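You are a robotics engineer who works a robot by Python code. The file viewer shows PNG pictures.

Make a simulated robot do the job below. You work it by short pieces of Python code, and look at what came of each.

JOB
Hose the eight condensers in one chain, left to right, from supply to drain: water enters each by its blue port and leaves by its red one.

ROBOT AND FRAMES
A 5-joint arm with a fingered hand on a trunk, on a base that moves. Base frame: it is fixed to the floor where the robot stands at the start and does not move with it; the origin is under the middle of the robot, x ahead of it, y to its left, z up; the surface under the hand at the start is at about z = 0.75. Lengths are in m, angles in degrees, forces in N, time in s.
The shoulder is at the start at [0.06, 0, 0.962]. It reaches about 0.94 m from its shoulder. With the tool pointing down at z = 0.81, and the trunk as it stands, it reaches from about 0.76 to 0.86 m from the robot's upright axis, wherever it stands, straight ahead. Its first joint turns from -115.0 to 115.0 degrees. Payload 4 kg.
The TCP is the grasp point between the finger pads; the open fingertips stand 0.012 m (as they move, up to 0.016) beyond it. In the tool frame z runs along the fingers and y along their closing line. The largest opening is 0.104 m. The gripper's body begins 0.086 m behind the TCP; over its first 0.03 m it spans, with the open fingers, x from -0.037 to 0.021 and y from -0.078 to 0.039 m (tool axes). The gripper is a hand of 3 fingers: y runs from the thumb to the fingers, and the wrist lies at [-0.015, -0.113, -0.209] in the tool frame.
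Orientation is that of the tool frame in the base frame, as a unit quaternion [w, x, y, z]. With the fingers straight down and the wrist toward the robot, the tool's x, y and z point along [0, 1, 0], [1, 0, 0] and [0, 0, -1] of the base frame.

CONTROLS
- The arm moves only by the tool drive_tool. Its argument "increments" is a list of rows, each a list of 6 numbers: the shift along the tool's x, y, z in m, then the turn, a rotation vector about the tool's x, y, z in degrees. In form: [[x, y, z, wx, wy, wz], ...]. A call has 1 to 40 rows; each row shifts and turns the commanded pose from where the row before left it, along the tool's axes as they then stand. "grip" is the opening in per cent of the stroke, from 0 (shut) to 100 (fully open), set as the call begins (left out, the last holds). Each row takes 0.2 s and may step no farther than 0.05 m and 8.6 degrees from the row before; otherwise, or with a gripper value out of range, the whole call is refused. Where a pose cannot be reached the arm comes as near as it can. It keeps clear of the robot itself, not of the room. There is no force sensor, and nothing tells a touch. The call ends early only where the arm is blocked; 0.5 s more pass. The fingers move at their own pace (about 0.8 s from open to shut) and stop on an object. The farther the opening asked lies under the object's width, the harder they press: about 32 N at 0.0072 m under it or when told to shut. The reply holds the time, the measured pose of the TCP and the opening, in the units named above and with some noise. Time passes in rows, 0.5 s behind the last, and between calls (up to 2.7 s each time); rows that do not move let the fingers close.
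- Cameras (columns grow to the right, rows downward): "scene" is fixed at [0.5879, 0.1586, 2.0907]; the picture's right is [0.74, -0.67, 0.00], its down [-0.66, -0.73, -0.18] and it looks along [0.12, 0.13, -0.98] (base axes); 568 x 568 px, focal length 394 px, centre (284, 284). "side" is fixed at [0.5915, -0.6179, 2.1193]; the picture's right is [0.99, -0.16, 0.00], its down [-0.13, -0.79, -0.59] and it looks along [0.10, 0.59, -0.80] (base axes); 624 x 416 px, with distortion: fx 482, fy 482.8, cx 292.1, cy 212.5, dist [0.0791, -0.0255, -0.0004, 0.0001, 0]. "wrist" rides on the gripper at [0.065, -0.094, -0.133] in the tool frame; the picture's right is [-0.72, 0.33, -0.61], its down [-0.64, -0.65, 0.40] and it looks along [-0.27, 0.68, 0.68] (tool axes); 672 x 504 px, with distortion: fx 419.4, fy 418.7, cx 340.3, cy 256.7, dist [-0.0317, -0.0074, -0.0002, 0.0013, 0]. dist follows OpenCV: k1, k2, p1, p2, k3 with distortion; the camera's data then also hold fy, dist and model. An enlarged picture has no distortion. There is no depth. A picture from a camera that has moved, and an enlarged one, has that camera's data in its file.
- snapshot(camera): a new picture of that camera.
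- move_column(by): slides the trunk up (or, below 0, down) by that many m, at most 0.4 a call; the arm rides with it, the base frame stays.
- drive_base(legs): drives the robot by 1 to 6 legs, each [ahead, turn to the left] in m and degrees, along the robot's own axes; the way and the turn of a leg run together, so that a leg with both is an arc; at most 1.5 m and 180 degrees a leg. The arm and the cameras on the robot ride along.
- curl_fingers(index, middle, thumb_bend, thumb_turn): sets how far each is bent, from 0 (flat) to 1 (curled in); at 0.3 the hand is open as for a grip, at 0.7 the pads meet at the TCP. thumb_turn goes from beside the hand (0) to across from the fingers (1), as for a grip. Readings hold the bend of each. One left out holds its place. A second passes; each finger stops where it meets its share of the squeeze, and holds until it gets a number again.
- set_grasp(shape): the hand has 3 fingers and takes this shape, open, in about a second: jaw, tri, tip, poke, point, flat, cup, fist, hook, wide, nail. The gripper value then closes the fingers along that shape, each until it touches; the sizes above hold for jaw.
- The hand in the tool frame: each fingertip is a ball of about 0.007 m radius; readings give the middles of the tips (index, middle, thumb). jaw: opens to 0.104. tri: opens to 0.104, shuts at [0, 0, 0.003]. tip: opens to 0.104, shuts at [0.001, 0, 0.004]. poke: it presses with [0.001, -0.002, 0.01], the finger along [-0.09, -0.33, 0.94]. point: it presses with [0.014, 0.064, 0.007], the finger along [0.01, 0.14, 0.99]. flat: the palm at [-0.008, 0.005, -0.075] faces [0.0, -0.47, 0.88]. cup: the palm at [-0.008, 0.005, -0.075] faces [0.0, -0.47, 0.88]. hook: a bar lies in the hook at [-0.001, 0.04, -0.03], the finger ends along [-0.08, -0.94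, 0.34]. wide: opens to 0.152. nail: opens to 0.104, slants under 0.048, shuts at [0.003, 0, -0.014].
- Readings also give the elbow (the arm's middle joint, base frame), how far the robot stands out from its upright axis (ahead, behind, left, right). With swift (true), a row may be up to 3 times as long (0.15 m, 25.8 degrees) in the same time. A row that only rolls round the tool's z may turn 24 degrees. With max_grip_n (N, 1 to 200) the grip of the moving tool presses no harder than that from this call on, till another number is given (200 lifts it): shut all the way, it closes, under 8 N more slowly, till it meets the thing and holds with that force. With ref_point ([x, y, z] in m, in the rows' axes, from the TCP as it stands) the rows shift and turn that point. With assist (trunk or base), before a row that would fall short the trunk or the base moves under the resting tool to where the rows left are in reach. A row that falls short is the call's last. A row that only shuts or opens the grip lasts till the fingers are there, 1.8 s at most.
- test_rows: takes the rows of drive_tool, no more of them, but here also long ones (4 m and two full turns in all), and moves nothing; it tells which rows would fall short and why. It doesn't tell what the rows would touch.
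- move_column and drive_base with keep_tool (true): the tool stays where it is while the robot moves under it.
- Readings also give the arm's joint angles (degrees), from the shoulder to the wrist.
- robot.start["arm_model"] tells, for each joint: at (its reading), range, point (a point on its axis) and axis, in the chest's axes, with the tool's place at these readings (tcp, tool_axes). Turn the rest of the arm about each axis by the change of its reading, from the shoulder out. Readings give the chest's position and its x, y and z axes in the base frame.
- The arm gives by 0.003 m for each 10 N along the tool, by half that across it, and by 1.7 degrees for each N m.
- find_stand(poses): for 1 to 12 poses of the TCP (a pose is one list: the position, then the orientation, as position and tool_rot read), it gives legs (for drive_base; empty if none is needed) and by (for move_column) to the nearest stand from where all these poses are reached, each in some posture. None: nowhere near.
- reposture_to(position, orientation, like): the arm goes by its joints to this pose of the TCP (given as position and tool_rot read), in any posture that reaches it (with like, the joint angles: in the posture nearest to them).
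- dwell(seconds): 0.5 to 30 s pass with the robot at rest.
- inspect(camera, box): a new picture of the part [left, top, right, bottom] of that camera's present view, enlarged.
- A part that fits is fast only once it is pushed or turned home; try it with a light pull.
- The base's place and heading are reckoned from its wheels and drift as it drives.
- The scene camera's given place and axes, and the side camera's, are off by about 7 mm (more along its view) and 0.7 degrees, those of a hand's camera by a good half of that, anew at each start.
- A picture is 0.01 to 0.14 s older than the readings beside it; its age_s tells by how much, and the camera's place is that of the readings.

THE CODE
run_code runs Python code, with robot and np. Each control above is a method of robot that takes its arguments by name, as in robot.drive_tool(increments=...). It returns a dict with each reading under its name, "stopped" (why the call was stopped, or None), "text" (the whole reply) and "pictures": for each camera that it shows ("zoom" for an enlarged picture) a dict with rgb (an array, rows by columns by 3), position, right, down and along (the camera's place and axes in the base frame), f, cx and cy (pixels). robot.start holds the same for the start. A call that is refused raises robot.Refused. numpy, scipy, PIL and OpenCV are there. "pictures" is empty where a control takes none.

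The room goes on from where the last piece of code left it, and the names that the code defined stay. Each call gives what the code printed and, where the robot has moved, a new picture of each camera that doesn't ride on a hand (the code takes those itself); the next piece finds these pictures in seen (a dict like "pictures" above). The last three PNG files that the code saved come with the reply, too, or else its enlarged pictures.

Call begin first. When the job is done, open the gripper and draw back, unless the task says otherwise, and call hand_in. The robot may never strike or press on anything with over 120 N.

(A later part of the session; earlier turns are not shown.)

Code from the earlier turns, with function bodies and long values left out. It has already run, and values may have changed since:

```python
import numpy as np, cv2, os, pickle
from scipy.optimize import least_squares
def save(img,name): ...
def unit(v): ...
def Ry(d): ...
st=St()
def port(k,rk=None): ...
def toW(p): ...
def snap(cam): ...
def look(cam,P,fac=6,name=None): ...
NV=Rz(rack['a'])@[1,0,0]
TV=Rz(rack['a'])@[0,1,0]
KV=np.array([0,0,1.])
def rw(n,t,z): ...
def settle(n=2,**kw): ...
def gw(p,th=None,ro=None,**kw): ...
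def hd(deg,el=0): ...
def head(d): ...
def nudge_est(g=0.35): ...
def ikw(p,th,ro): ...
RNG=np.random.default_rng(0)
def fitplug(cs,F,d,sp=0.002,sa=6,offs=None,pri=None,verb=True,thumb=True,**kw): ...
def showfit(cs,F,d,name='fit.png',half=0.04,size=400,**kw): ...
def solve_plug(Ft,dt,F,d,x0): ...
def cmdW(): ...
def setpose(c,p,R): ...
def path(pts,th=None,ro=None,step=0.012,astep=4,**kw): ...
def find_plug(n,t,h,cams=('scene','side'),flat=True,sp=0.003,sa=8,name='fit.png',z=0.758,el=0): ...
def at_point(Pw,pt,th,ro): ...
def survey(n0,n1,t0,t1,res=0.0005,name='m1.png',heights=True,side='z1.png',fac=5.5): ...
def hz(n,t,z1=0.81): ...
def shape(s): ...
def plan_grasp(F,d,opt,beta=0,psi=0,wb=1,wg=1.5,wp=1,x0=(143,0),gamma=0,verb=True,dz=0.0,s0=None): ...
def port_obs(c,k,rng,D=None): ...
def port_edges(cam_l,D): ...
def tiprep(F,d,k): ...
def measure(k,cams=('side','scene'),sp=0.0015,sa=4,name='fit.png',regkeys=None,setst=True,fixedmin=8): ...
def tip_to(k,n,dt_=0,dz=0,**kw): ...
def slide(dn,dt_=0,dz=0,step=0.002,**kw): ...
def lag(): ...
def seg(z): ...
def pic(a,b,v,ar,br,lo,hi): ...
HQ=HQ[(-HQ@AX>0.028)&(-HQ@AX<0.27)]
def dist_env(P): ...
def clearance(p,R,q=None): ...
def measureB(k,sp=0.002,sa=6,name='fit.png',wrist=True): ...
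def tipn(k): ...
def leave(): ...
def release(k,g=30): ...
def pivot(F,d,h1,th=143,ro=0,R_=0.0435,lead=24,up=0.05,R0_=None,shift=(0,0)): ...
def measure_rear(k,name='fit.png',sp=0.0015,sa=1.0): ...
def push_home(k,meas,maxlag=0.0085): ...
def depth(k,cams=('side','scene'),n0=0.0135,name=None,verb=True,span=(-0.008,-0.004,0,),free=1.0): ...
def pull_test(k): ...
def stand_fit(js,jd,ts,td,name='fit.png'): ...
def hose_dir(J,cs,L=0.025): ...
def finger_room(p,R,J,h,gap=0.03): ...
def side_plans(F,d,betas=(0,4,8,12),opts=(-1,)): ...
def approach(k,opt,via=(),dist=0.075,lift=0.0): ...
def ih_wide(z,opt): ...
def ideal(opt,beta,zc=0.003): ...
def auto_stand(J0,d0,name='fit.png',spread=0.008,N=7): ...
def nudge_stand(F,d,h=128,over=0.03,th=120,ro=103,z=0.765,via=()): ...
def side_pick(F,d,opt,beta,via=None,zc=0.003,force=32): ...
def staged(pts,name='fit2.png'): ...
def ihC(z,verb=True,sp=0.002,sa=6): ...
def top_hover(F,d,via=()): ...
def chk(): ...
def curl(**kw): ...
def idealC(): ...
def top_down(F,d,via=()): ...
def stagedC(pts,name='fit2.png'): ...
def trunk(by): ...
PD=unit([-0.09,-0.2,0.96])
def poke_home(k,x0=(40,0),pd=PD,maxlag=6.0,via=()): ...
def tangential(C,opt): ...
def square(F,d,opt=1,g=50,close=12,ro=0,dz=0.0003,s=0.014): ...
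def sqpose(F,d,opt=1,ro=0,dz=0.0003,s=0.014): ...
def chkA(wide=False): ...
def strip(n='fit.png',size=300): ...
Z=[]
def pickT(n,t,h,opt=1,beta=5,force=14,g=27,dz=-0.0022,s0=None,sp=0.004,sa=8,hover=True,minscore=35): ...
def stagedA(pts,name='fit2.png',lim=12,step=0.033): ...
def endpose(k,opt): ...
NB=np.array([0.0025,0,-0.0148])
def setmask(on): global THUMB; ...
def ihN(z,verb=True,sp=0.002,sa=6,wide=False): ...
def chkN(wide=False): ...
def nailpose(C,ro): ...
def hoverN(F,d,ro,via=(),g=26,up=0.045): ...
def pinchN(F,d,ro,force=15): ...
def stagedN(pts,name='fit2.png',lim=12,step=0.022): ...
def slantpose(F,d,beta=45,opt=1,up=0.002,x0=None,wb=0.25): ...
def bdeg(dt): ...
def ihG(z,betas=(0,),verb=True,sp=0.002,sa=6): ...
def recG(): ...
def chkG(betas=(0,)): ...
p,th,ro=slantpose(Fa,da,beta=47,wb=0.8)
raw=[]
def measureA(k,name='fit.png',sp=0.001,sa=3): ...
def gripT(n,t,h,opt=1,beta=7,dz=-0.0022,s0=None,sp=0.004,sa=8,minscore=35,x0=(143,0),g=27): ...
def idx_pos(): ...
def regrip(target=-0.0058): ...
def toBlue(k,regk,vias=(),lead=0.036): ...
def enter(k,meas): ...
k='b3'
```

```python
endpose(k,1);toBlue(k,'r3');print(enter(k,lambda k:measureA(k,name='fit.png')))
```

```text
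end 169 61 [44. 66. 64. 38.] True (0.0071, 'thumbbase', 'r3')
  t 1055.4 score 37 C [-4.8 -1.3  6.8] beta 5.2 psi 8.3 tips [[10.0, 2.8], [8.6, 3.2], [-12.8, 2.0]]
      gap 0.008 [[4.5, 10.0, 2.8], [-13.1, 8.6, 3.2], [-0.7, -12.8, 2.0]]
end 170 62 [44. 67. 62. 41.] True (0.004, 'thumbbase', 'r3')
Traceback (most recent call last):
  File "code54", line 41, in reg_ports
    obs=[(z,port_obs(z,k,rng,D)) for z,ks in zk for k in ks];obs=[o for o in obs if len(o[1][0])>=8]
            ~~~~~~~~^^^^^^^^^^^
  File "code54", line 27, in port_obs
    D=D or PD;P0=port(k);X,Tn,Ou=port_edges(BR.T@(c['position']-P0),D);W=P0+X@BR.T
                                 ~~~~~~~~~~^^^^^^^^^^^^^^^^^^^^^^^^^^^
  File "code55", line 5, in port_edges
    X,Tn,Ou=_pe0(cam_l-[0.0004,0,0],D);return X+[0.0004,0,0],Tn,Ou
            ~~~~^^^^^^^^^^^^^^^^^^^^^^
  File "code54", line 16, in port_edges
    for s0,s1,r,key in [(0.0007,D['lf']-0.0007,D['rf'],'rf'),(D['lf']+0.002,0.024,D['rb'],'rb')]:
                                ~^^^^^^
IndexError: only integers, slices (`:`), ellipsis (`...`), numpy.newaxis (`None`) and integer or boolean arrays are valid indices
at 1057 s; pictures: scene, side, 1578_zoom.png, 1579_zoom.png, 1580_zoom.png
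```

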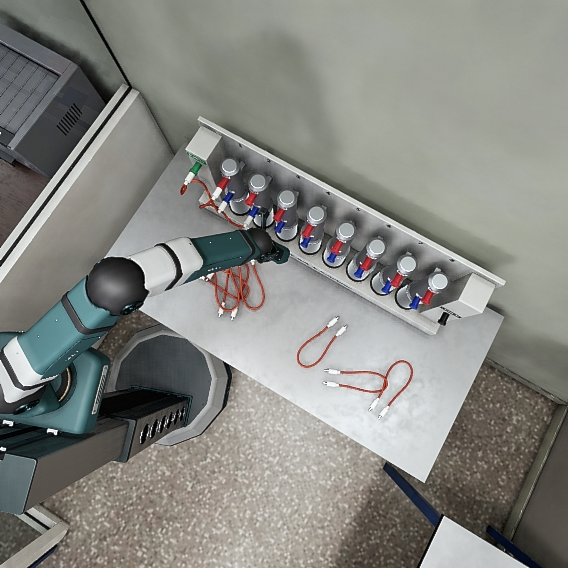

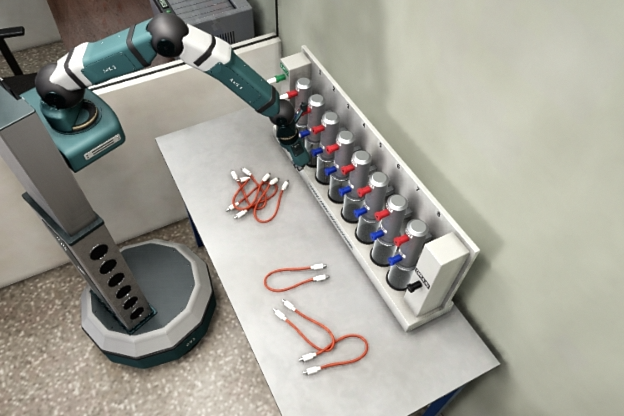

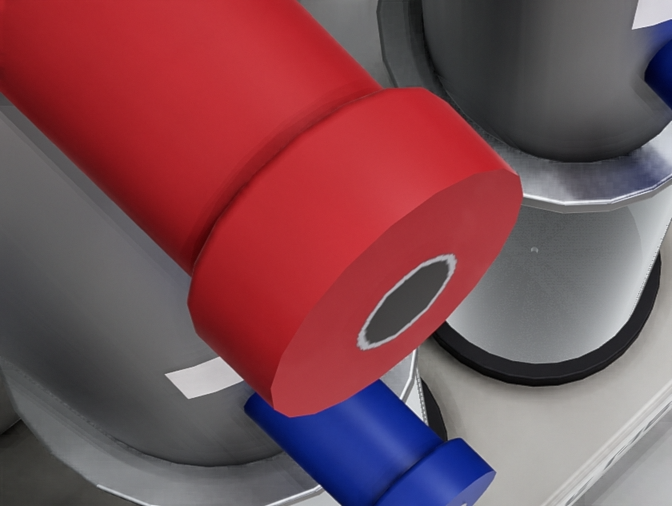

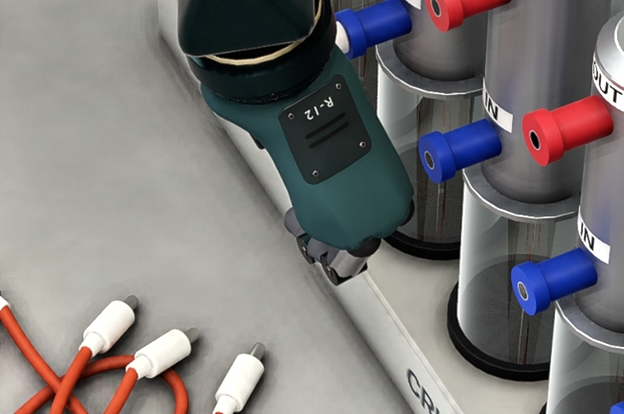

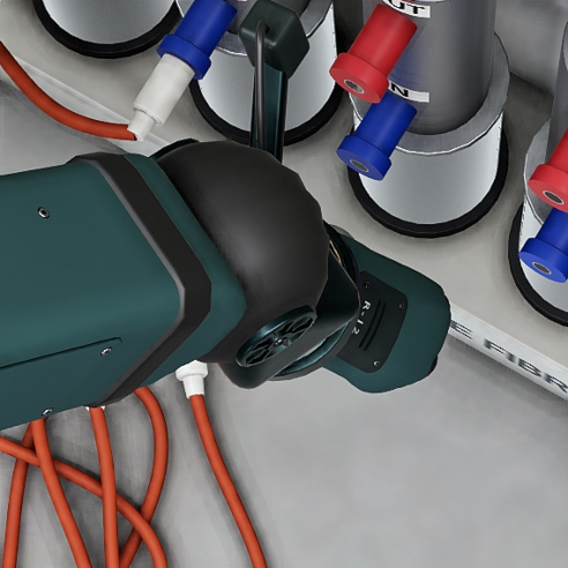

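```python
import linecache,re
PDIR=PD.copy()
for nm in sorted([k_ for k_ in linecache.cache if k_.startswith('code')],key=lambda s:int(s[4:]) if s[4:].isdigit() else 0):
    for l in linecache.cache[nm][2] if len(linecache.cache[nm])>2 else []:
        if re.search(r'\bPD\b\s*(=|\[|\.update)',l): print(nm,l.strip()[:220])
p=toW(st.cp);path([p-0.06*NV+0.03*KV,(rw(-0.2,0.0,1.08),170,20),(rw(-0.2,0.14,1.05),160,0)],step=0.03,astep=7,grip=30)
survey(-0.42,0.02,-0.45,0.05,res=0.0006)
```

```text
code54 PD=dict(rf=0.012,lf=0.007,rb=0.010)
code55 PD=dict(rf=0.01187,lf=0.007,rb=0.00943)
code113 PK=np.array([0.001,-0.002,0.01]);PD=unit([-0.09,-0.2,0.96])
at 1061 s; pictures: scene, side, m1.png, z1.png
```

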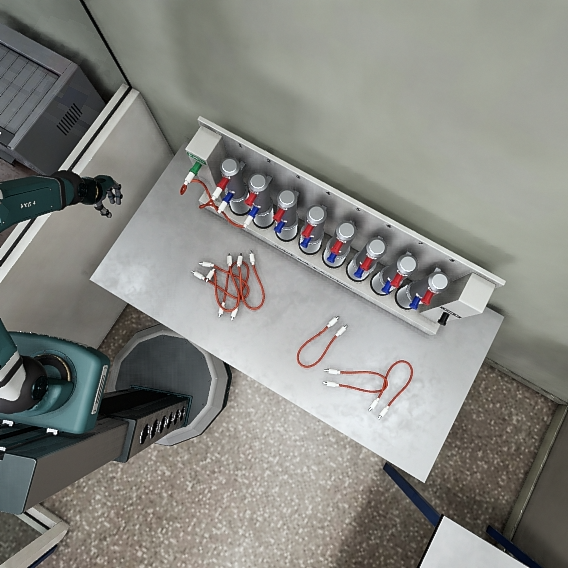

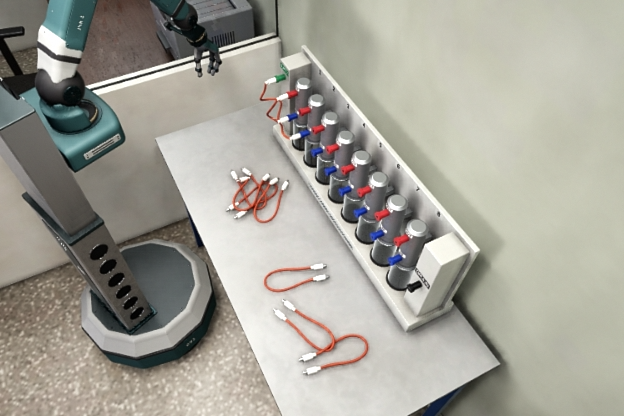

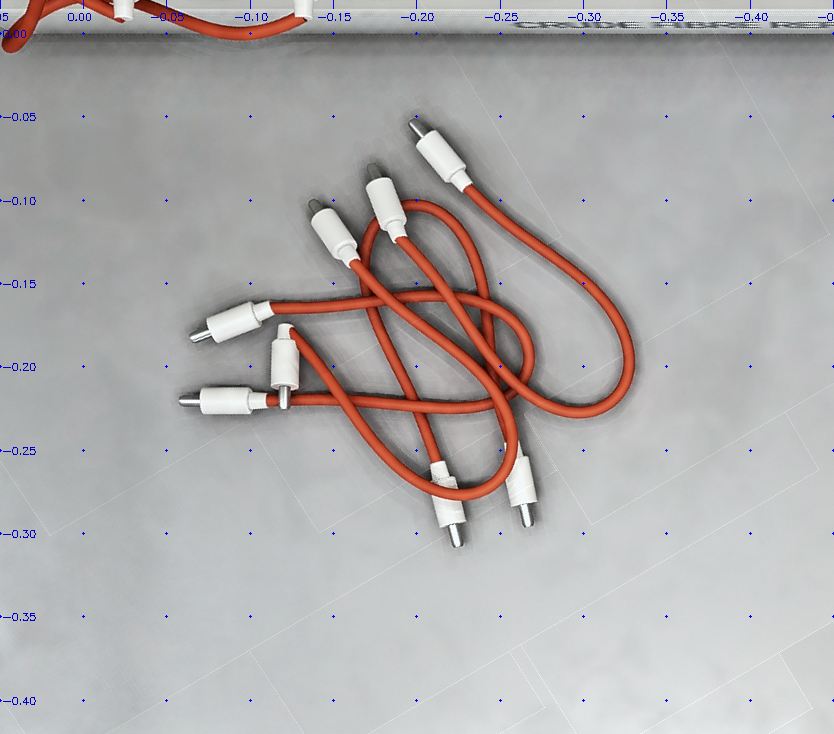

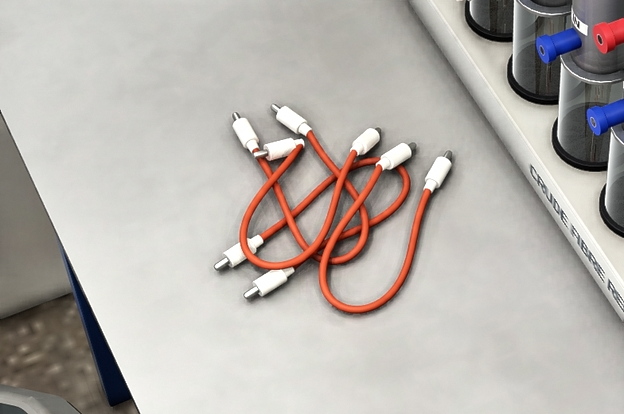

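```python
PD=dict(rf=0.01187,lf=0.007,rb=0.00943)
for n,t in ((-0.227,-0.297),(-0.218,-0.318),(-0.20,-0.328),(-0.22,-0.272)): print(n,t,hz(n,t))
for ro in (-40,-50,-60):
    C=rw(-0.227,-0.30,0.758);p,th,ro=nailpose(C,ro);R,q,ok=ikw(p,th,ro);print(ro,round(th),'tangent',head(R[:,0]),q.round(),ok,clearance(p,R,q))
```

```text
-0.227 -0.297 [array([-0.2272, -0.2974,  0.759 ]), array([-0.2283, -0.2999,  0.7765])]
-0.218 -0.318 [array([-0.2179, -0.3178,  0.7545])]
-0.2 -0.328 [array([-0.2  , -0.328,  0.756])]
-0.22 -0.272 [array([-0.2202, -0.2725,  0.759 ]), array([-0.2219, -0.2763,  0.7825])]
-40 135 tangent (np.float64(89.2), np.float64(-26.8)) [ 52.  81.   0. 105.   0. -50. -40.] True (0.0047, 'hand[6, -32, -14]', 'table')
-50 130 tangent (np.float64(96.7), np.float64(-35.7)) [ 51.  84.   0. 105.   0. -58. -50.] True (0.0043, 'hand[6, -32, -14]', 'table')
-60 124 tangent (np.float64(103.3), np.float64(-46.2)) [ 51.  87.   0. 104.   0. -68. -60.] True (0.0038, 'hand[10, -28, -18]', 'table')
at 1061 s; pictures: none, as the robot has not moved
```

```python
def hosegrab(n,t,z,ro=0,g=20,via=(),force=15):
    C=rw(n,t,max(z+0.002,0.7572));p,th,ro=nailpose(C,ro);shape('nail')
    path(list(via)+[(p+[0,0,0.06],th,ro),p+[0,0,0.025]],step=0.025,astep=7,grip=g,max_grip_n=7);settle(1);nudge_est(0.5)
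    m0=st.margin;st.margin=-0.006
    try:
        l0=lag()[0][2];gw(p-[0,0,0.0008],step=0.005,verb=False);print('lag',l0,lag()[0])
    finally: st.margin=m0
    a=look('wrist',C,2.5)['rgb']
    settle(3,grip=0,max_grip_n=7);slide(0,0,0.02,step=0.007);settle(2,grip=0,max_grip_n=force);print('gap',st.gap,(st.tips*1e3).round(1).tolist())
    b=look('wrist',C+[0,0,0.02],2.5)['rgb'];save(np.hstack([cv2.resize(i,(500,375)) for i in (a,b)]),'w.png')
hosegrab(-0.227,-0.299,0.759,-25,via=[(rw(-0.2,-0.2,0.98),150,-10)])
slide(0,0,0.05,step=0.012);print(st.gap);look('side',rw(-0.2,-0.25,0.78),4.5,'z1.png')
```

```text
lag 0.4 [0.1 0.4 2.5]
gap 0.0 [[4.3, 4.3, -13.1], [-9.1, -3.9, -58.2], [1.5, -13.3, -14.6]]
0.0
at 1075 s; pictures: scene, side, w.png, z1.png
```

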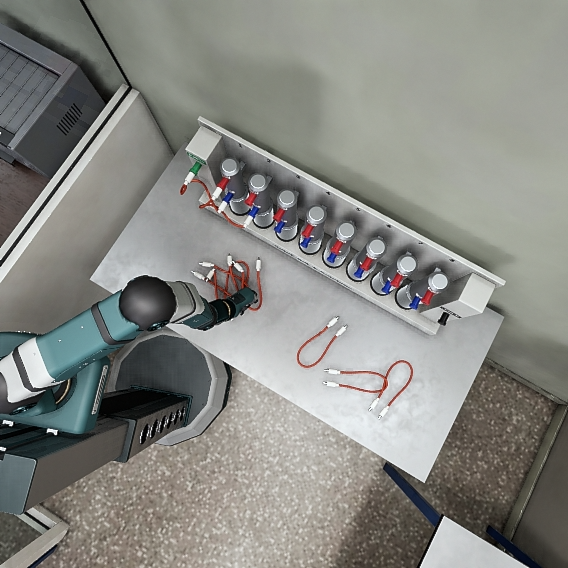

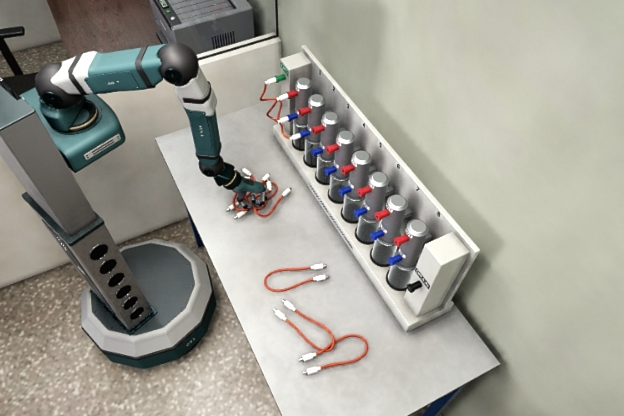

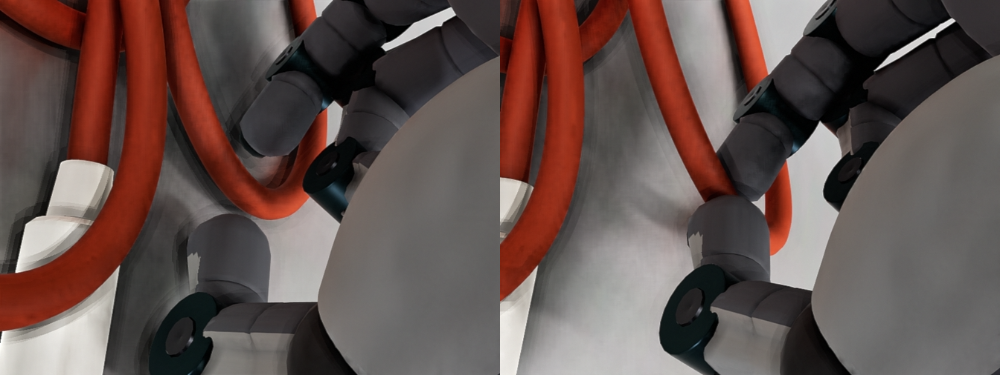

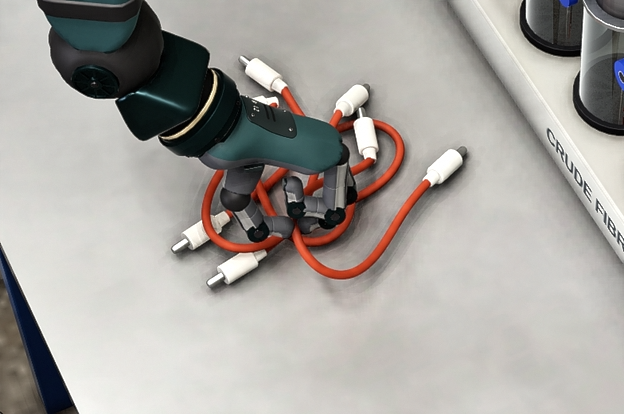

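```python
path([(rw(-0.19,-0.27,0.92),143,-10)],step=0.02);print(st.gap,(st.tips*1e3).round(1).tolist())
path([(rw(-0.17,-0.24,1.05),143,0)],step=0.02);print(st.gap,(st.tips*1e3).round(1).tolist())
look('side',rw(-0.17,-0.24,0.9),3.5,'z1.png');c=snap('wrist');save(c['rgb'],'w.png')
```

```text
0.0 [[4.3, 4.3, -13.1], [-9.1, -3.9, -58.2], [3.2, -13.0, -15.0]]
0.0 [[4.3, 4.3, -13.1], [-9.1, -3.9, -58.2], [3.2, -13.0, -15.0]]
at 1079 s; pictures: scene, side, z1.png, w.png
```

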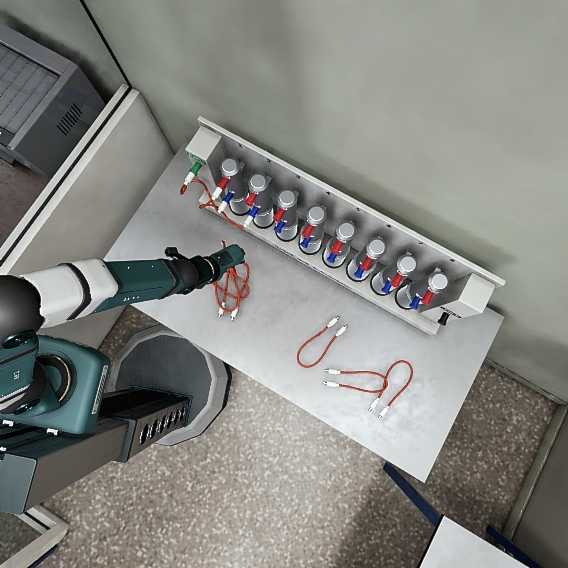

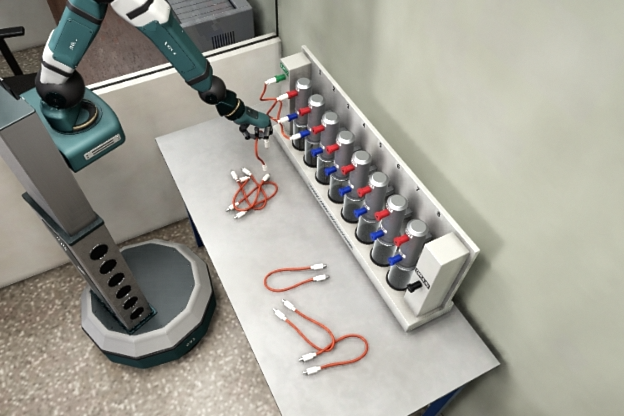

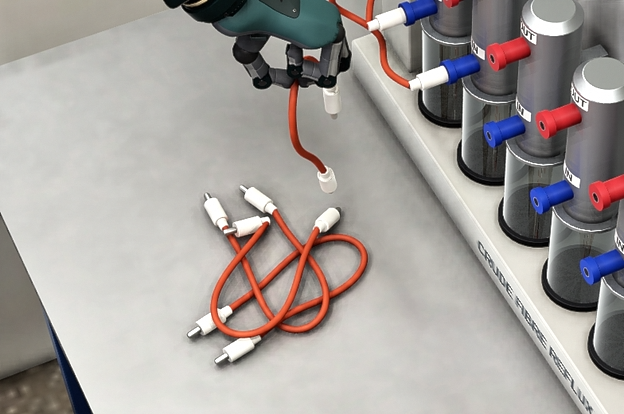

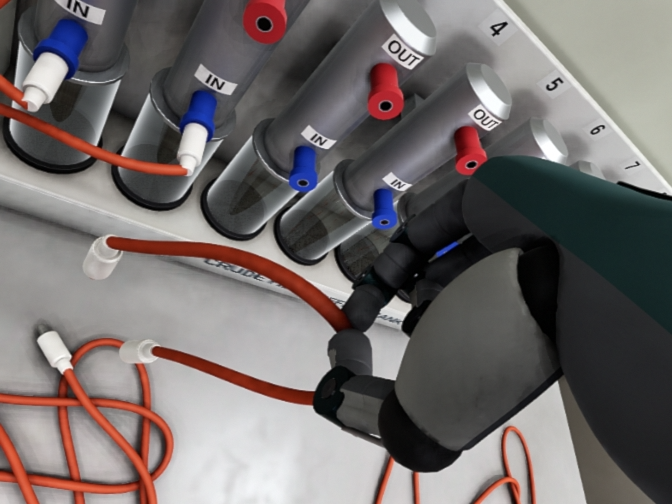

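```python
def nb(n,t,z,th,ro): return (at_point(rw(n,t,z),NB,th,ro),th,ro)
path([nb(-0.2,-0.08,1.07,170,30),nb(-0.23,0.03,1.05,180,125)],step=0.022,astep=7);settle(3);print(st.gap,(st.tips*1e3).round(1).tolist())
a=look('side',rw(-0.2,0.05,0.88),3.5)['rgb']
path([nb(-0.23,0.05,0.96,180,125),nb(-0.25,0.11,0.86,180,130)],step=0.012);b=look('side',rw(-0.2,0.05,0.82),3.5)['rgb']
path([nb(-0.275,0.125,0.81,185,135),nb(-0.32,0.14,0.785,190,138)],step=0.01);c=look('side',rw(-0.2,0.05,0.78),3.5)['rgb']
save(np.hstack([cv2.resize(i,(520,346)) for i in (a,b,c)]),'z1.png');print(st.worst)
```

```text
0.0 [[4.3, 4.3, -13.1], [-9.1, -3.9, -58.2], [2.0, -12.4, -14.8]]
(0.0482, 'hand[10, -18, -22]', 'table')
at 1092 s; pictures: scene, side, z1.png
```

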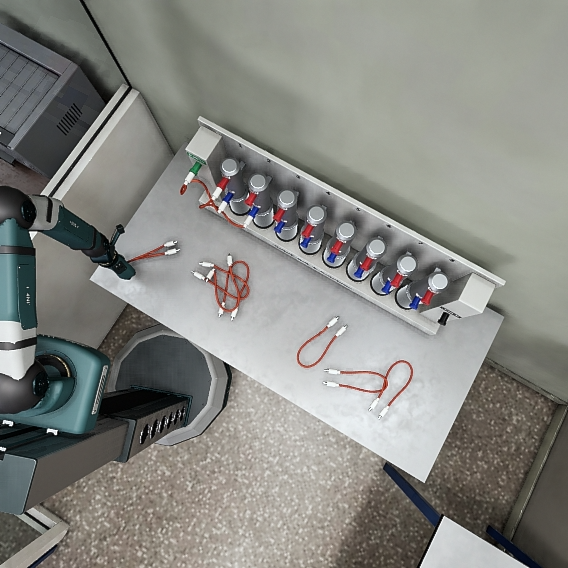

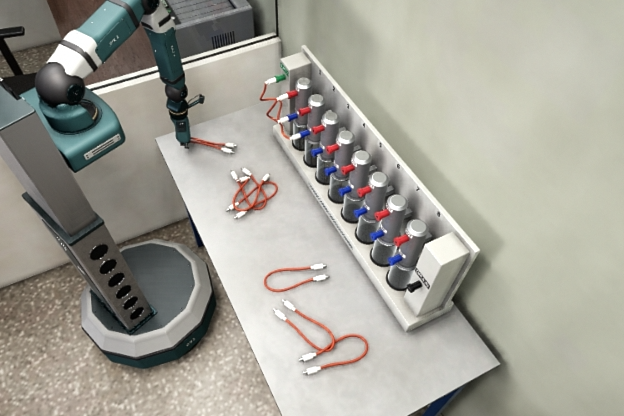

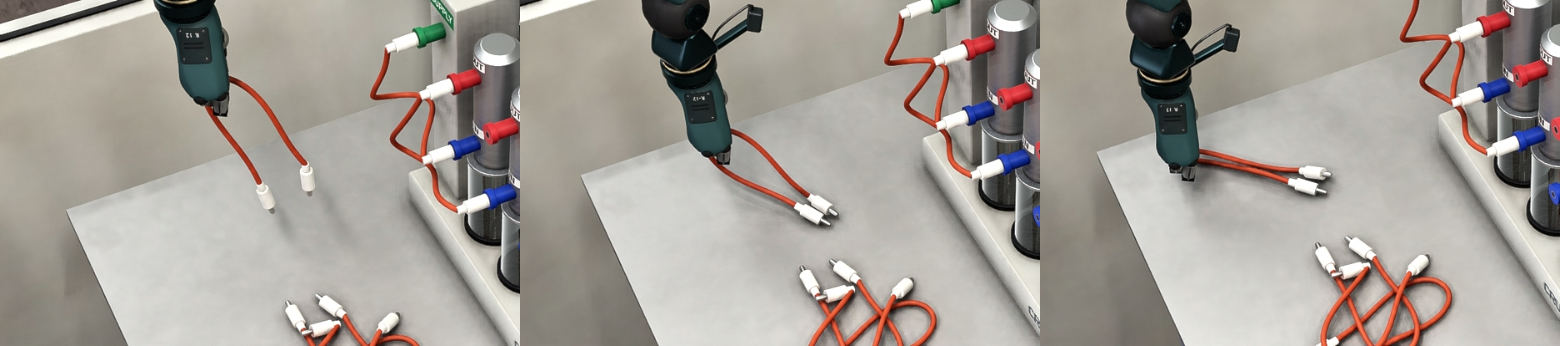

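```python
path([nb(-0.315,0.135,0.777,195,145)],step=0.006);settle(3,grip=70);a=look('side',rw(-0.25,0.1,0.78),5)['rgb']
slide(0,0,0.04,step=0.01);b=look('side',rw(-0.25,0.1,0.78),5)['rgb']
save(np.hstack([a,b]),'z1.png');c=snap('wrist');save(c['rgb'],'w.png')
```

```text
at 1098 s; pictures: scene, side, z1.png, w.png
```

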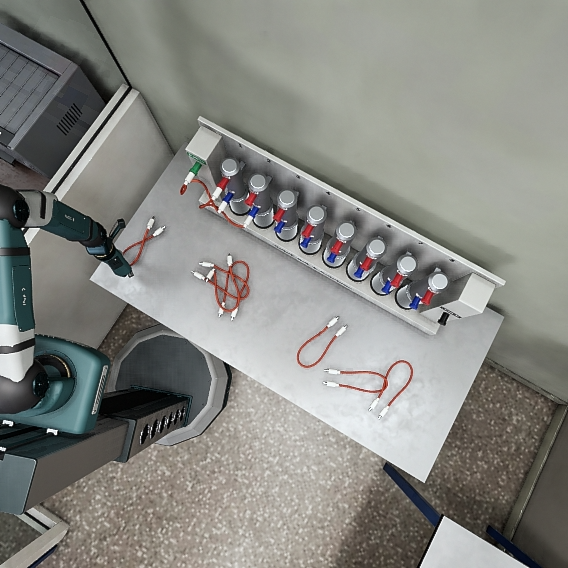

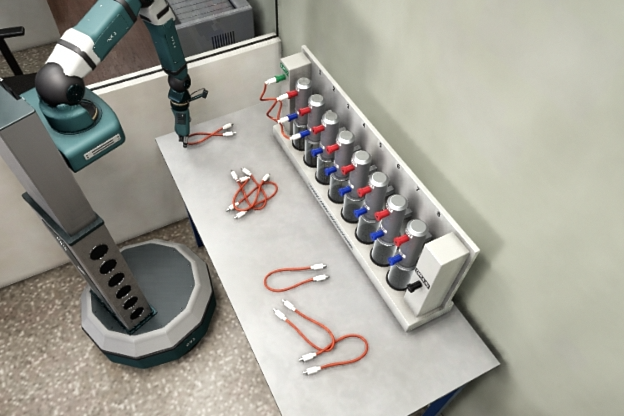

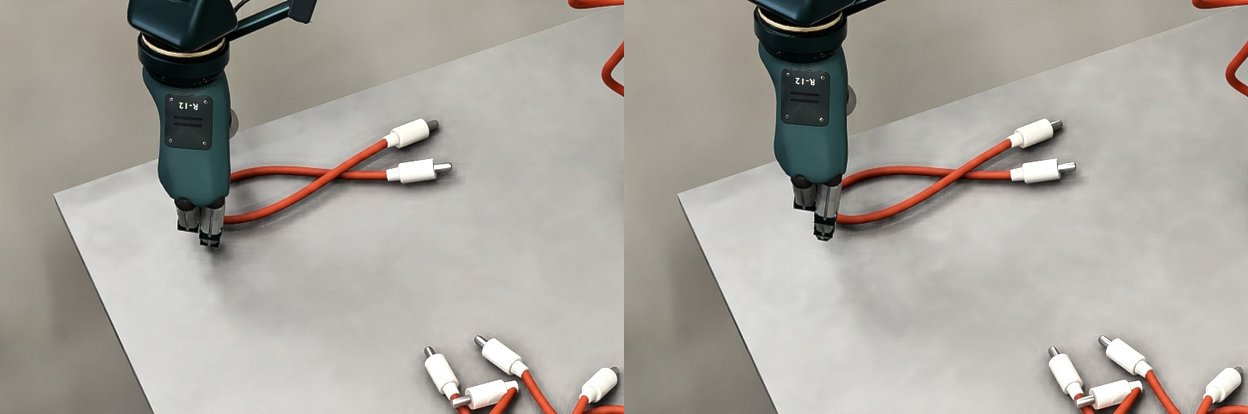

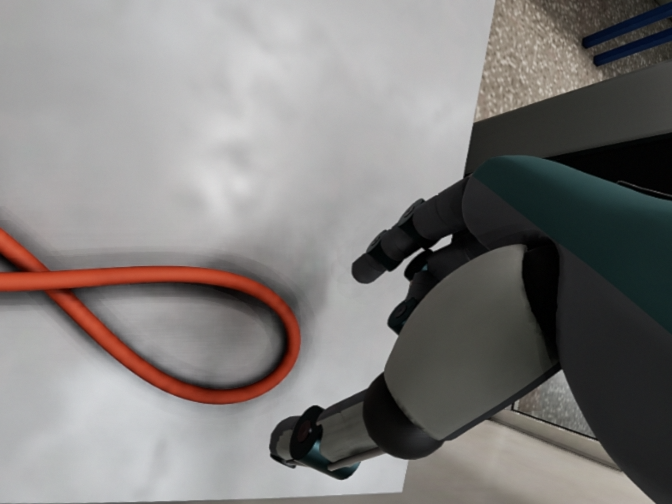

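```python
slide(0,0,0.1,step=0.025);gw(rw(-0.3,0.15,0.97),175,20,step=0.03,verb=False);shape('jaw')
survey(-0.40,-0.04,0.0,0.24,side=None)
```

```text
at 1106 s; pictures: scene, side, m1.png
```

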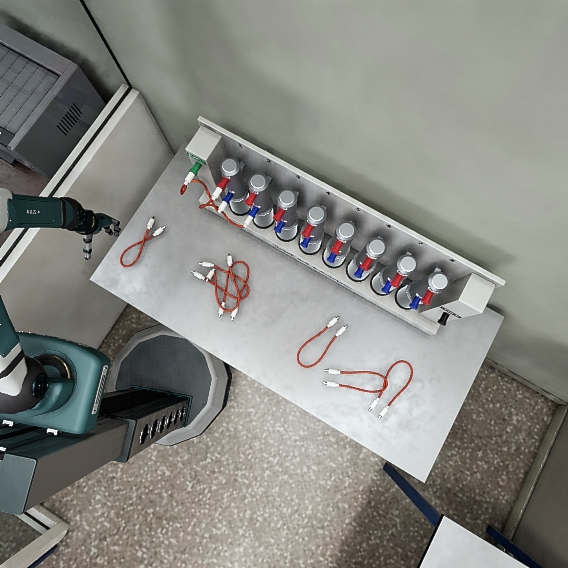

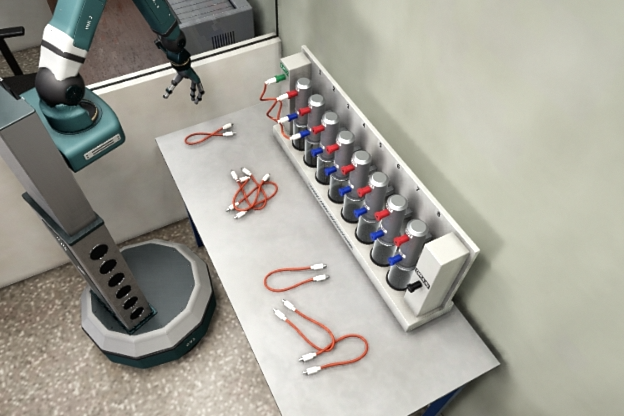

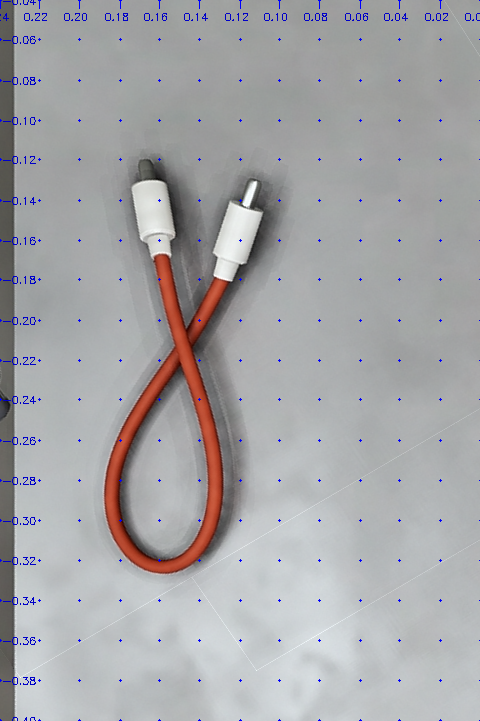

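```python
SG=0.016;PG=np.array([0.0057,0.002,0.0035])
def roofpose(F,d,phi=35,x0=(116,-75),gam=0,verb=True):
    C=F-SG*d;C=C+[0,0,-0.0008]
    def f(x):
        R=ikw(at_point(C,PG,*x),*x)[0];dt=R.T@d
        return [2*(np.degrees(np.arcsin(-R[2,2]))-phi),2*(np.degrees(np.arcsin(R[2,1]))-gam),0.25*np.degrees(np.arcsin(dt[1]))]
    s=least_squares(f,x0);th,ro=s.x;p=at_point(C,PG,th,ro);R,q,ok=ikw(p,th,ro);dt=R.T@d
    if verb: print('roof th %.0f ro %.0f'%(th,ro),'phi %.1f psi %.1f gamma %.1f'%tuple(np.degrees(np.arcsin([-R[2,2],dt[1],R[2,1]]))),q[[0,1,3,5]].round(),ok,clearance(p,R,q))
    if not ok: raise ValueError('no pose')
    return p,th,ro
Fa,da=find_plug(-0.143,0.116,-16,sp=0.003)
for ph in (32,35,38): p,th,ro=roofpose(Fa,da,ph)
cam=HQ[HQ[:,0]>0.05];R=ikw(p,th,ro)[0];print('camera lowest',(p+cam@R.T)[:,2].min(),cam.min(0),cam.max(0))
```

```text
scene score 78 off 0.4 mm depth 2.5 mm, in-view angle -0.8
  side score 86 off 0.5 mm depth 3.2 mm, in-view angle 1.2
plug [-0.1435  0.1164  0.7583] (np.float64(-18.2), np.float64(1.4))
roof th 115 ro -69 phi 32.0 psi 0.9 gamma -0.0 [ -2.  91. 103. -78.] True (0.0139, 'hand[10, -26, -18]', 'table')
roof th 117 ro -67 phi 35.0 psi 2.0 gamma -0.0 [ -2.  89. 103. -75.] True (0.015, 'hand[10, -26, -18]', 'table')
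roof th 119 ro -65 phi 38.0 psi 3.3 gamma -0.0 [ -2.  87. 104. -72.] True (0.016, 'hand[10, -26, -18]', 'table')
camera lowest 0.7879688782942164 [ 0.05  -0.12  -0.166] [ 0.078 -0.09  -0.134]
at 1108 s; pictures: fit.png
```

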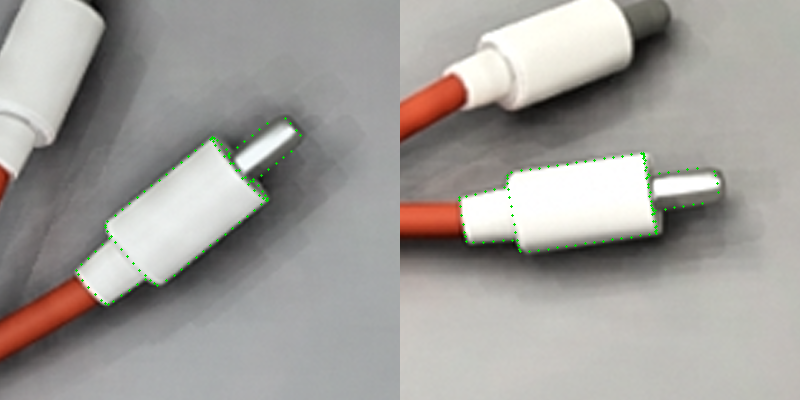

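```python
def ihR(z,dbs=(0,),verb=True,sp=0.002,sa=6):
    z['wmin']=75;p,R=z['tool'];best=None;C0=st.Ft-SG*st.dt
    def pr(C,d):
        Ct=(C-(SG-0.012)*d-p)@R;return (((Ct-[0.003,0.003,0.003])/0.005)**2).sum(1)
    for db in dbs:
        dt=Ry(-db)@st.dt;F,d=fitplug([z],p+R@(C0+SG*dt),R@dt,sp,sa,verb=False,thumb=False,pri=pr)
        if best is None or st.score>best[0]: best=(st.score,F,d)
    st.score,F,d=best;z['fit']=(F,d);Ft,dt=R.T@(F-p),R.T@d;C=Ft-SG*dt
    if verb: print('  t %.1f score %.0f C'%(z.get('t',0),st.score),(C*1e3).round(1),'tilt x %.1f y %.1f'%tuple(np.degrees(np.arcsin(dt[:2]))),z.get('tips3'))
    return Ft,dt
def chkR(dbs=(0,)):
    z=recG();st.Ft,st.dt=ihR(z,dbs);Z.append(z)
settle(1,grip=30,max_grip_n=25)
curl(index=0.58,middle=0.737,thumb_bend=0.62,thumb_turn=0.965)
p,th,ro=roofpose(Fa,da,32)
path([(rw(-0.2,0.12,0.92),140,-40),(p+[0,0,0.08],th,ro),p+[0,0,0.025]],step=0.022,astep=7);settle(1);nudge_est(0.4)
setmask(False);a=look('wrist',Fa-0.012*da,2.5)['rgb'];l0=lag()[0][2]
gw(p+[0,0,0.004],step=0.006,verb=False);print(l0,lag())
pc,Rc_=cmdW();st.Ft,st.dt=Rc_.T@(Fa-pc),Rc_.T@da;Z.clear();chkR()
R=Z[-1]['tool'][1];C=st.Ft-SG*st.dt;print('plug minus pinch point, world up %.1f, y %.1f, along %.1f'%((R@(C-PG))[2]*1e3,(C-PG)[1]*1e3,(C-PG)@st.dt*1e3))
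strip(size=400);look('side',p+[0,0,0.02],6,'z1.png');c=snap('wrist');save(np.hstack([c['rgb'],cv2.resize(a,(672,504))]),'w.png')
```

```text
curl {'index': 0.58, 'middle': 0.737, 'thumb_bend': 0.62, 'thumb_turn': 0.965} [0.57, 0.73, 0.62, 0.99] [[6.5, 24.2, 4.3], [-10.9, 1.0, -1.5], [3.6, -18.5, 3.0]] gap 0.0277 None
roof th 115 ro -69 phi 32.0 psi 0.9 gamma -0.0 [ -2.  91. 103. -78.] True (0.0139, 'hand[10, -26, -18]', 'table')
1.8 (array([-2.1, -0.8,  1.6]), array([0. , 0.2, 0.1]))
  t 1118.8 score 48 C [7.2 4.  8.3] tilt x -38.0 y -2.8 [[6.5, 24.2, 4.3], [-10.9, 0.8, -2.1], [4.7, -19.3, 3.2]]
plug minus pinch point, world up -3.8, y 2.0, along 2.8
at 1119 s; pictures: scene, side, fit.png, z1.png, w.png
```

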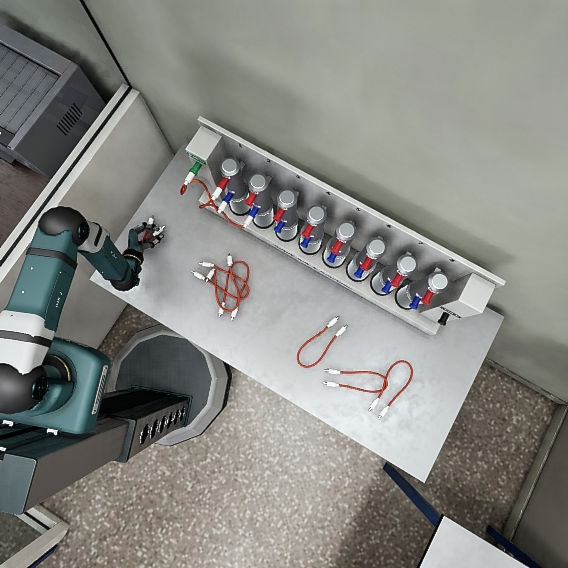

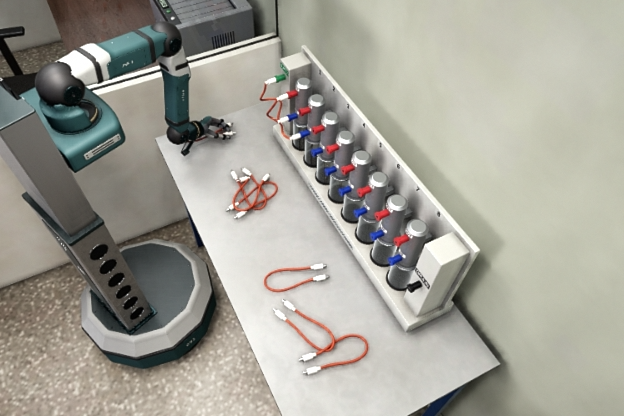

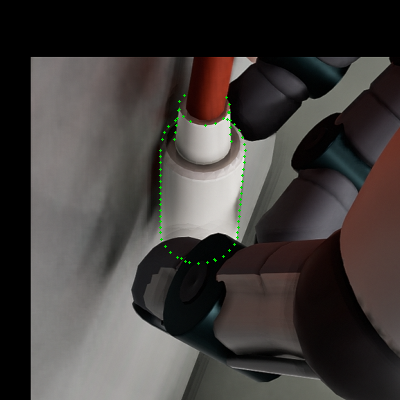

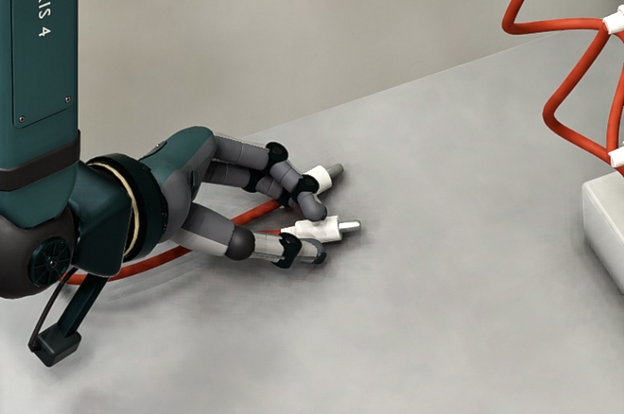

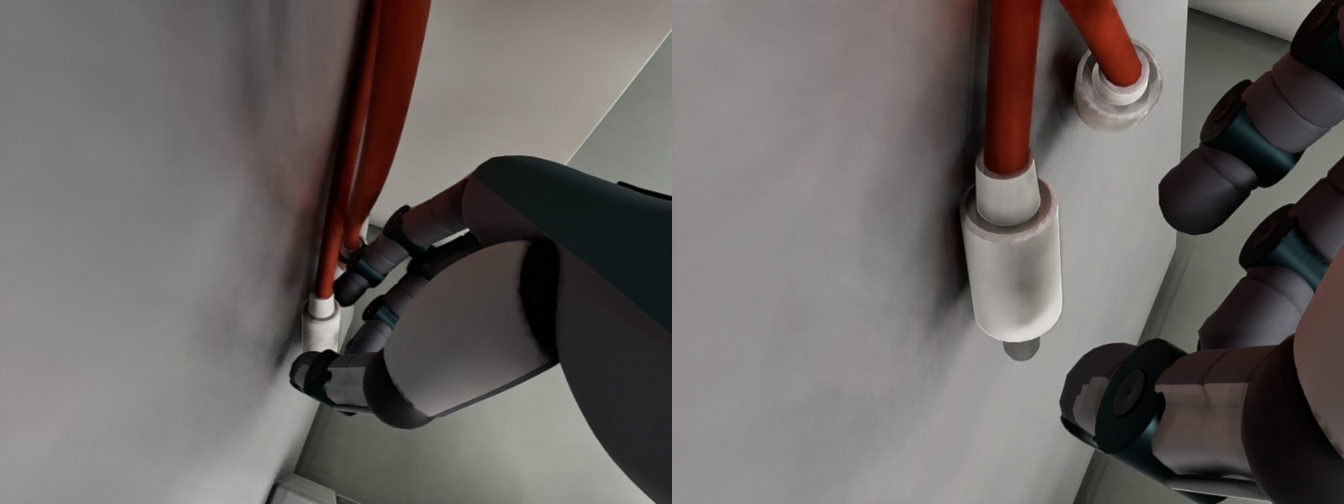

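```python
pc,Rc_=cmdW();gw(pc+0.0015*Rc_[:,1]+0.001*da+[0,0,-0.0055],step=0.003,verb=False);print(lag())
Z.clear();raw=[recG()];side=[]
def sv(): side.append(cv2.resize(look('side',toW(st.cp),16)['rgb'],(390,260)))
sv()
curl(index=0.655,thumb_bend=0.68);raw.append(recG());sv()
curl(index=0.695,thumb_bend=0.71);raw.append(recG());sv()
slide(0,0,0.02,step=0.007);raw.append(recG());sv()
settle(10);raw.append(recG())
st.Ft=st.Ft-np.array([0.004,0.0015,0.003])
for z in raw: st.Ft,st.dt=ihR(z,(0,8,-8));Z.append(z)
strip();save(np.hstack(side),'z1.png')
```

```text
(array([-1.6,  0.7,  1.7]), array([-0.1,  0.2,  0.3]))
   curl {'index': 0.655, 'thumb_bend': 0.68} [0.62, 0.73, 0.68, 1.0] [[6.2, 17.4, 4.8], [-10.9, 0.8, -2.1], [4.5, -11.1, 2.7]] gap 0.0129 None
   curl {'index': 0.695, 'thumb_bend': 0.71} [0.58, 0.73, 0.68, 1.0] [[5.8, 18.7, 6.3], [-10.9, 0.8, -2.1], [6.0, -6.0, 1.6]] gap 0.0105 None
  t 1119.6 score 37 C [3.1 7.3 6.1] tilt x -37.5 y -0.1 [[7.1, 22.9, 3.0], [-10.9, 0.8, -2.1], [4.7, -19.3, 3.2]]
  t 1121.2 score 29 C [3.1 4.1 6.2] tilt x -37.3 y 0.3 [[6.2, 17.4, 4.8], [-10.9, 0.8, -2.1], [4.5, -11.1, 2.7]]
  t 1122.6 score 29 C [4.  6.4 5.6] tilt x -35.9 y -11.3 [[5.8, 18.7, 6.3], [-10.9, 0.8, -2.1], [6.0, -6.0, 1.6]]
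  t 1124.1 score 33 C [3.6 6.  7.3] tilt x -40.9 y -0.9 [[8.0, 17.8, 7.2], [-10.9, 0.8, -2.1], [4.0, -7.0, 4.1]]
  t 1126.5 score 37 C [3.6 5.5 6.6] tilt x -40.9 y -3.0 [[8.9, 17.4, 6.7], [-10.9, 0.8, -2.1], [3.4, -7.9, 1.7]]
at 1127 s; pictures: scene, side, fit.png, z1.png
```

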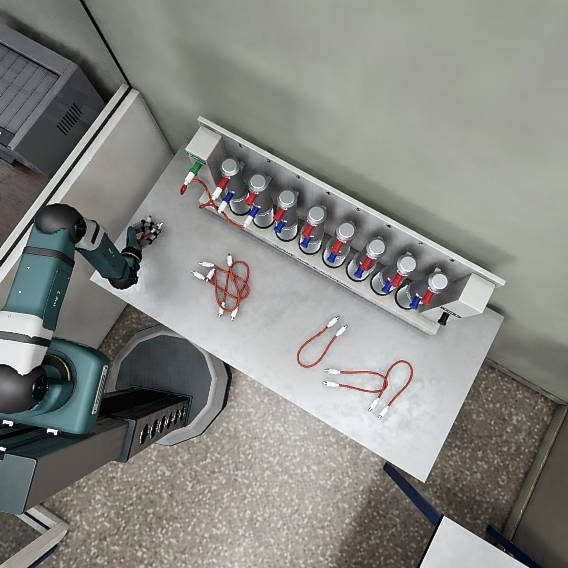

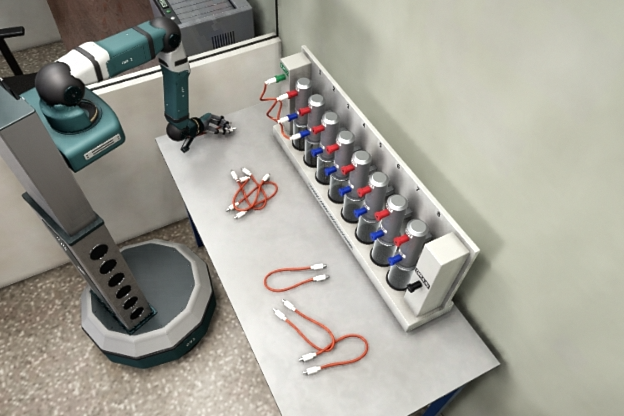

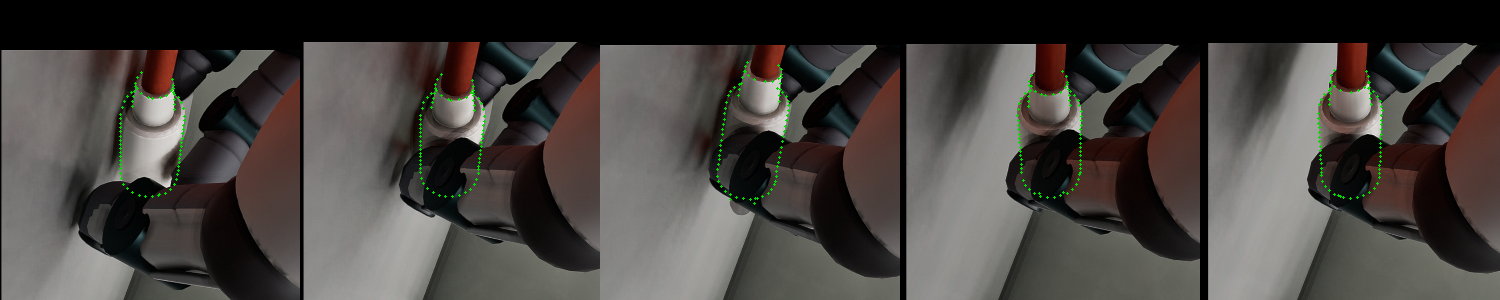

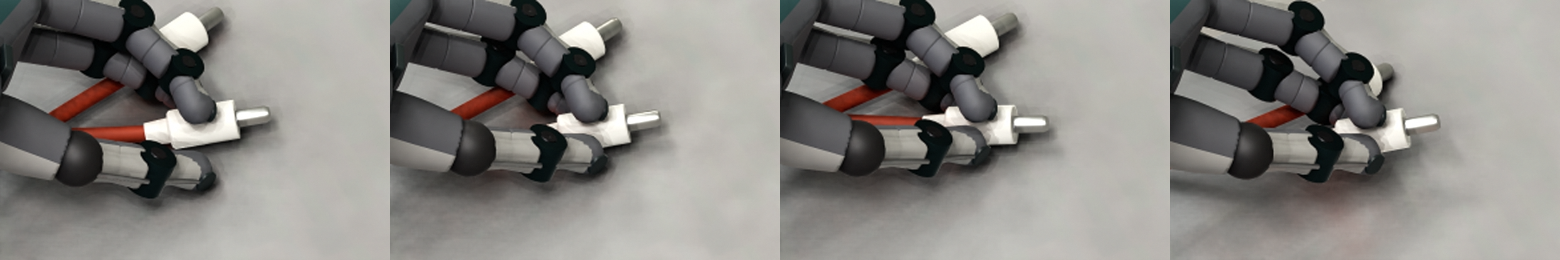

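```python
IM=[]
def chkF(sp=0.002,sa=5,wrist=True,tries=1):
    z=recG();z['wmin']=75;p,R=z['tool'];F=p+R@st.Ft;d=R@st.dt
    fx=[look(c,F-0.008*d,7) for c in ('side','scene')];best=None
    for i in range(tries):
        F1,d1=fitplug(fx,F+RNG.normal(0,0.0015,3)*(i>0),d,sp,sa,verb=False)
        if best is None or st.score>best[0]: best=(st.score,F1,d1)
    s1,F,d=best
    if wrist: F,d=fitplug(fx+[z],F,d,0.001,3,offs=[0,0,0.0012],verb=False,thumb=False)
    st.Ft,st.dt=R.T@(F-p),R.T@d;C=st.Ft-SG*st.dt;st.sw=s1
    IM.append(np.vstack([showfit([c],F,d,None,size=260) for c in fx+[z]]))
    print('  t %.1f score %.0f/%.0f C'%(z['t'],s1,st.score),(C*1e3).round(1),'tilt x %.1f y %.1f'%tuple(np.degrees(np.arcsin(st.dt[:2]))),z['tips3'],st.gap)
chkF(tries=3);p0=toW(st.cp)
for dz,w in ((0.06,0),(0.14,0),(0.14,15),(0.24,0),(0.24,15)):
    gw(p0+[0,0,dz]-0.1*dz*NV,step=0.02,verb=False)
    if w: settle(w)
    chkF()
    if st.gap<0.004 or st.tips[0,1]-st.tips[2,1]<0.019: print('slipping');gw(p0,step=0.035);break
save(np.hstack(IM),'fit.png')
```

```text
t 1126.5 score 85/121 C [4.4 5.3 5.7] tilt x -40.5 y -1.8 [[8.9, 17.4, 6.7], [-10.9, 0.8, -2.1], [3.4, -7.9, 1.7]] 0.0108
  t 1127.8 score 67/112 C [4.2 5.6 5.1] tilt x -47.4 y -0.8 [[8.9, 17.4, 6.7], [-10.9, 0.8, -2.1], [3.4, -7.9, 1.7]] 0.0108
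  t 1130.5 score 44/80 C [4.2 3.3 7.1] tilt x -60.1 y 0.2 [[7.9, 15.1, 7.7], [-9.6, -0.2, -2.0], [5.3, -10.4, 4.2]] 0.0112
  t 1137.0 score 48/94 C [5.4 8.3 6.3] tilt x -66.9 y 6.2 [[9.9, 21.0, 8.0], [-11.4, 1.5, -1.6], [4.7, -2.9, 1.0]] 0.01
  t 1138.6 score 64/95 C [5.1 8.1 6.1] tilt x -65.3 y 7.8 [[9.9, 21.0, 8.0], [-11.4, 1.5, -1.6], [4.7, -2.9, 1.0]] 0.0099
  t 1142.1 score 62/93 C [5.1 8.1 5.8] tilt x -65.5 y 7.8 [[9.9, 21.0, 8.0], [-11.4, 1.5, -1.6], [4.7, -2.9, 1.0]] 0.0099
at 1142 s; pictures: scene, side, fit.png
```

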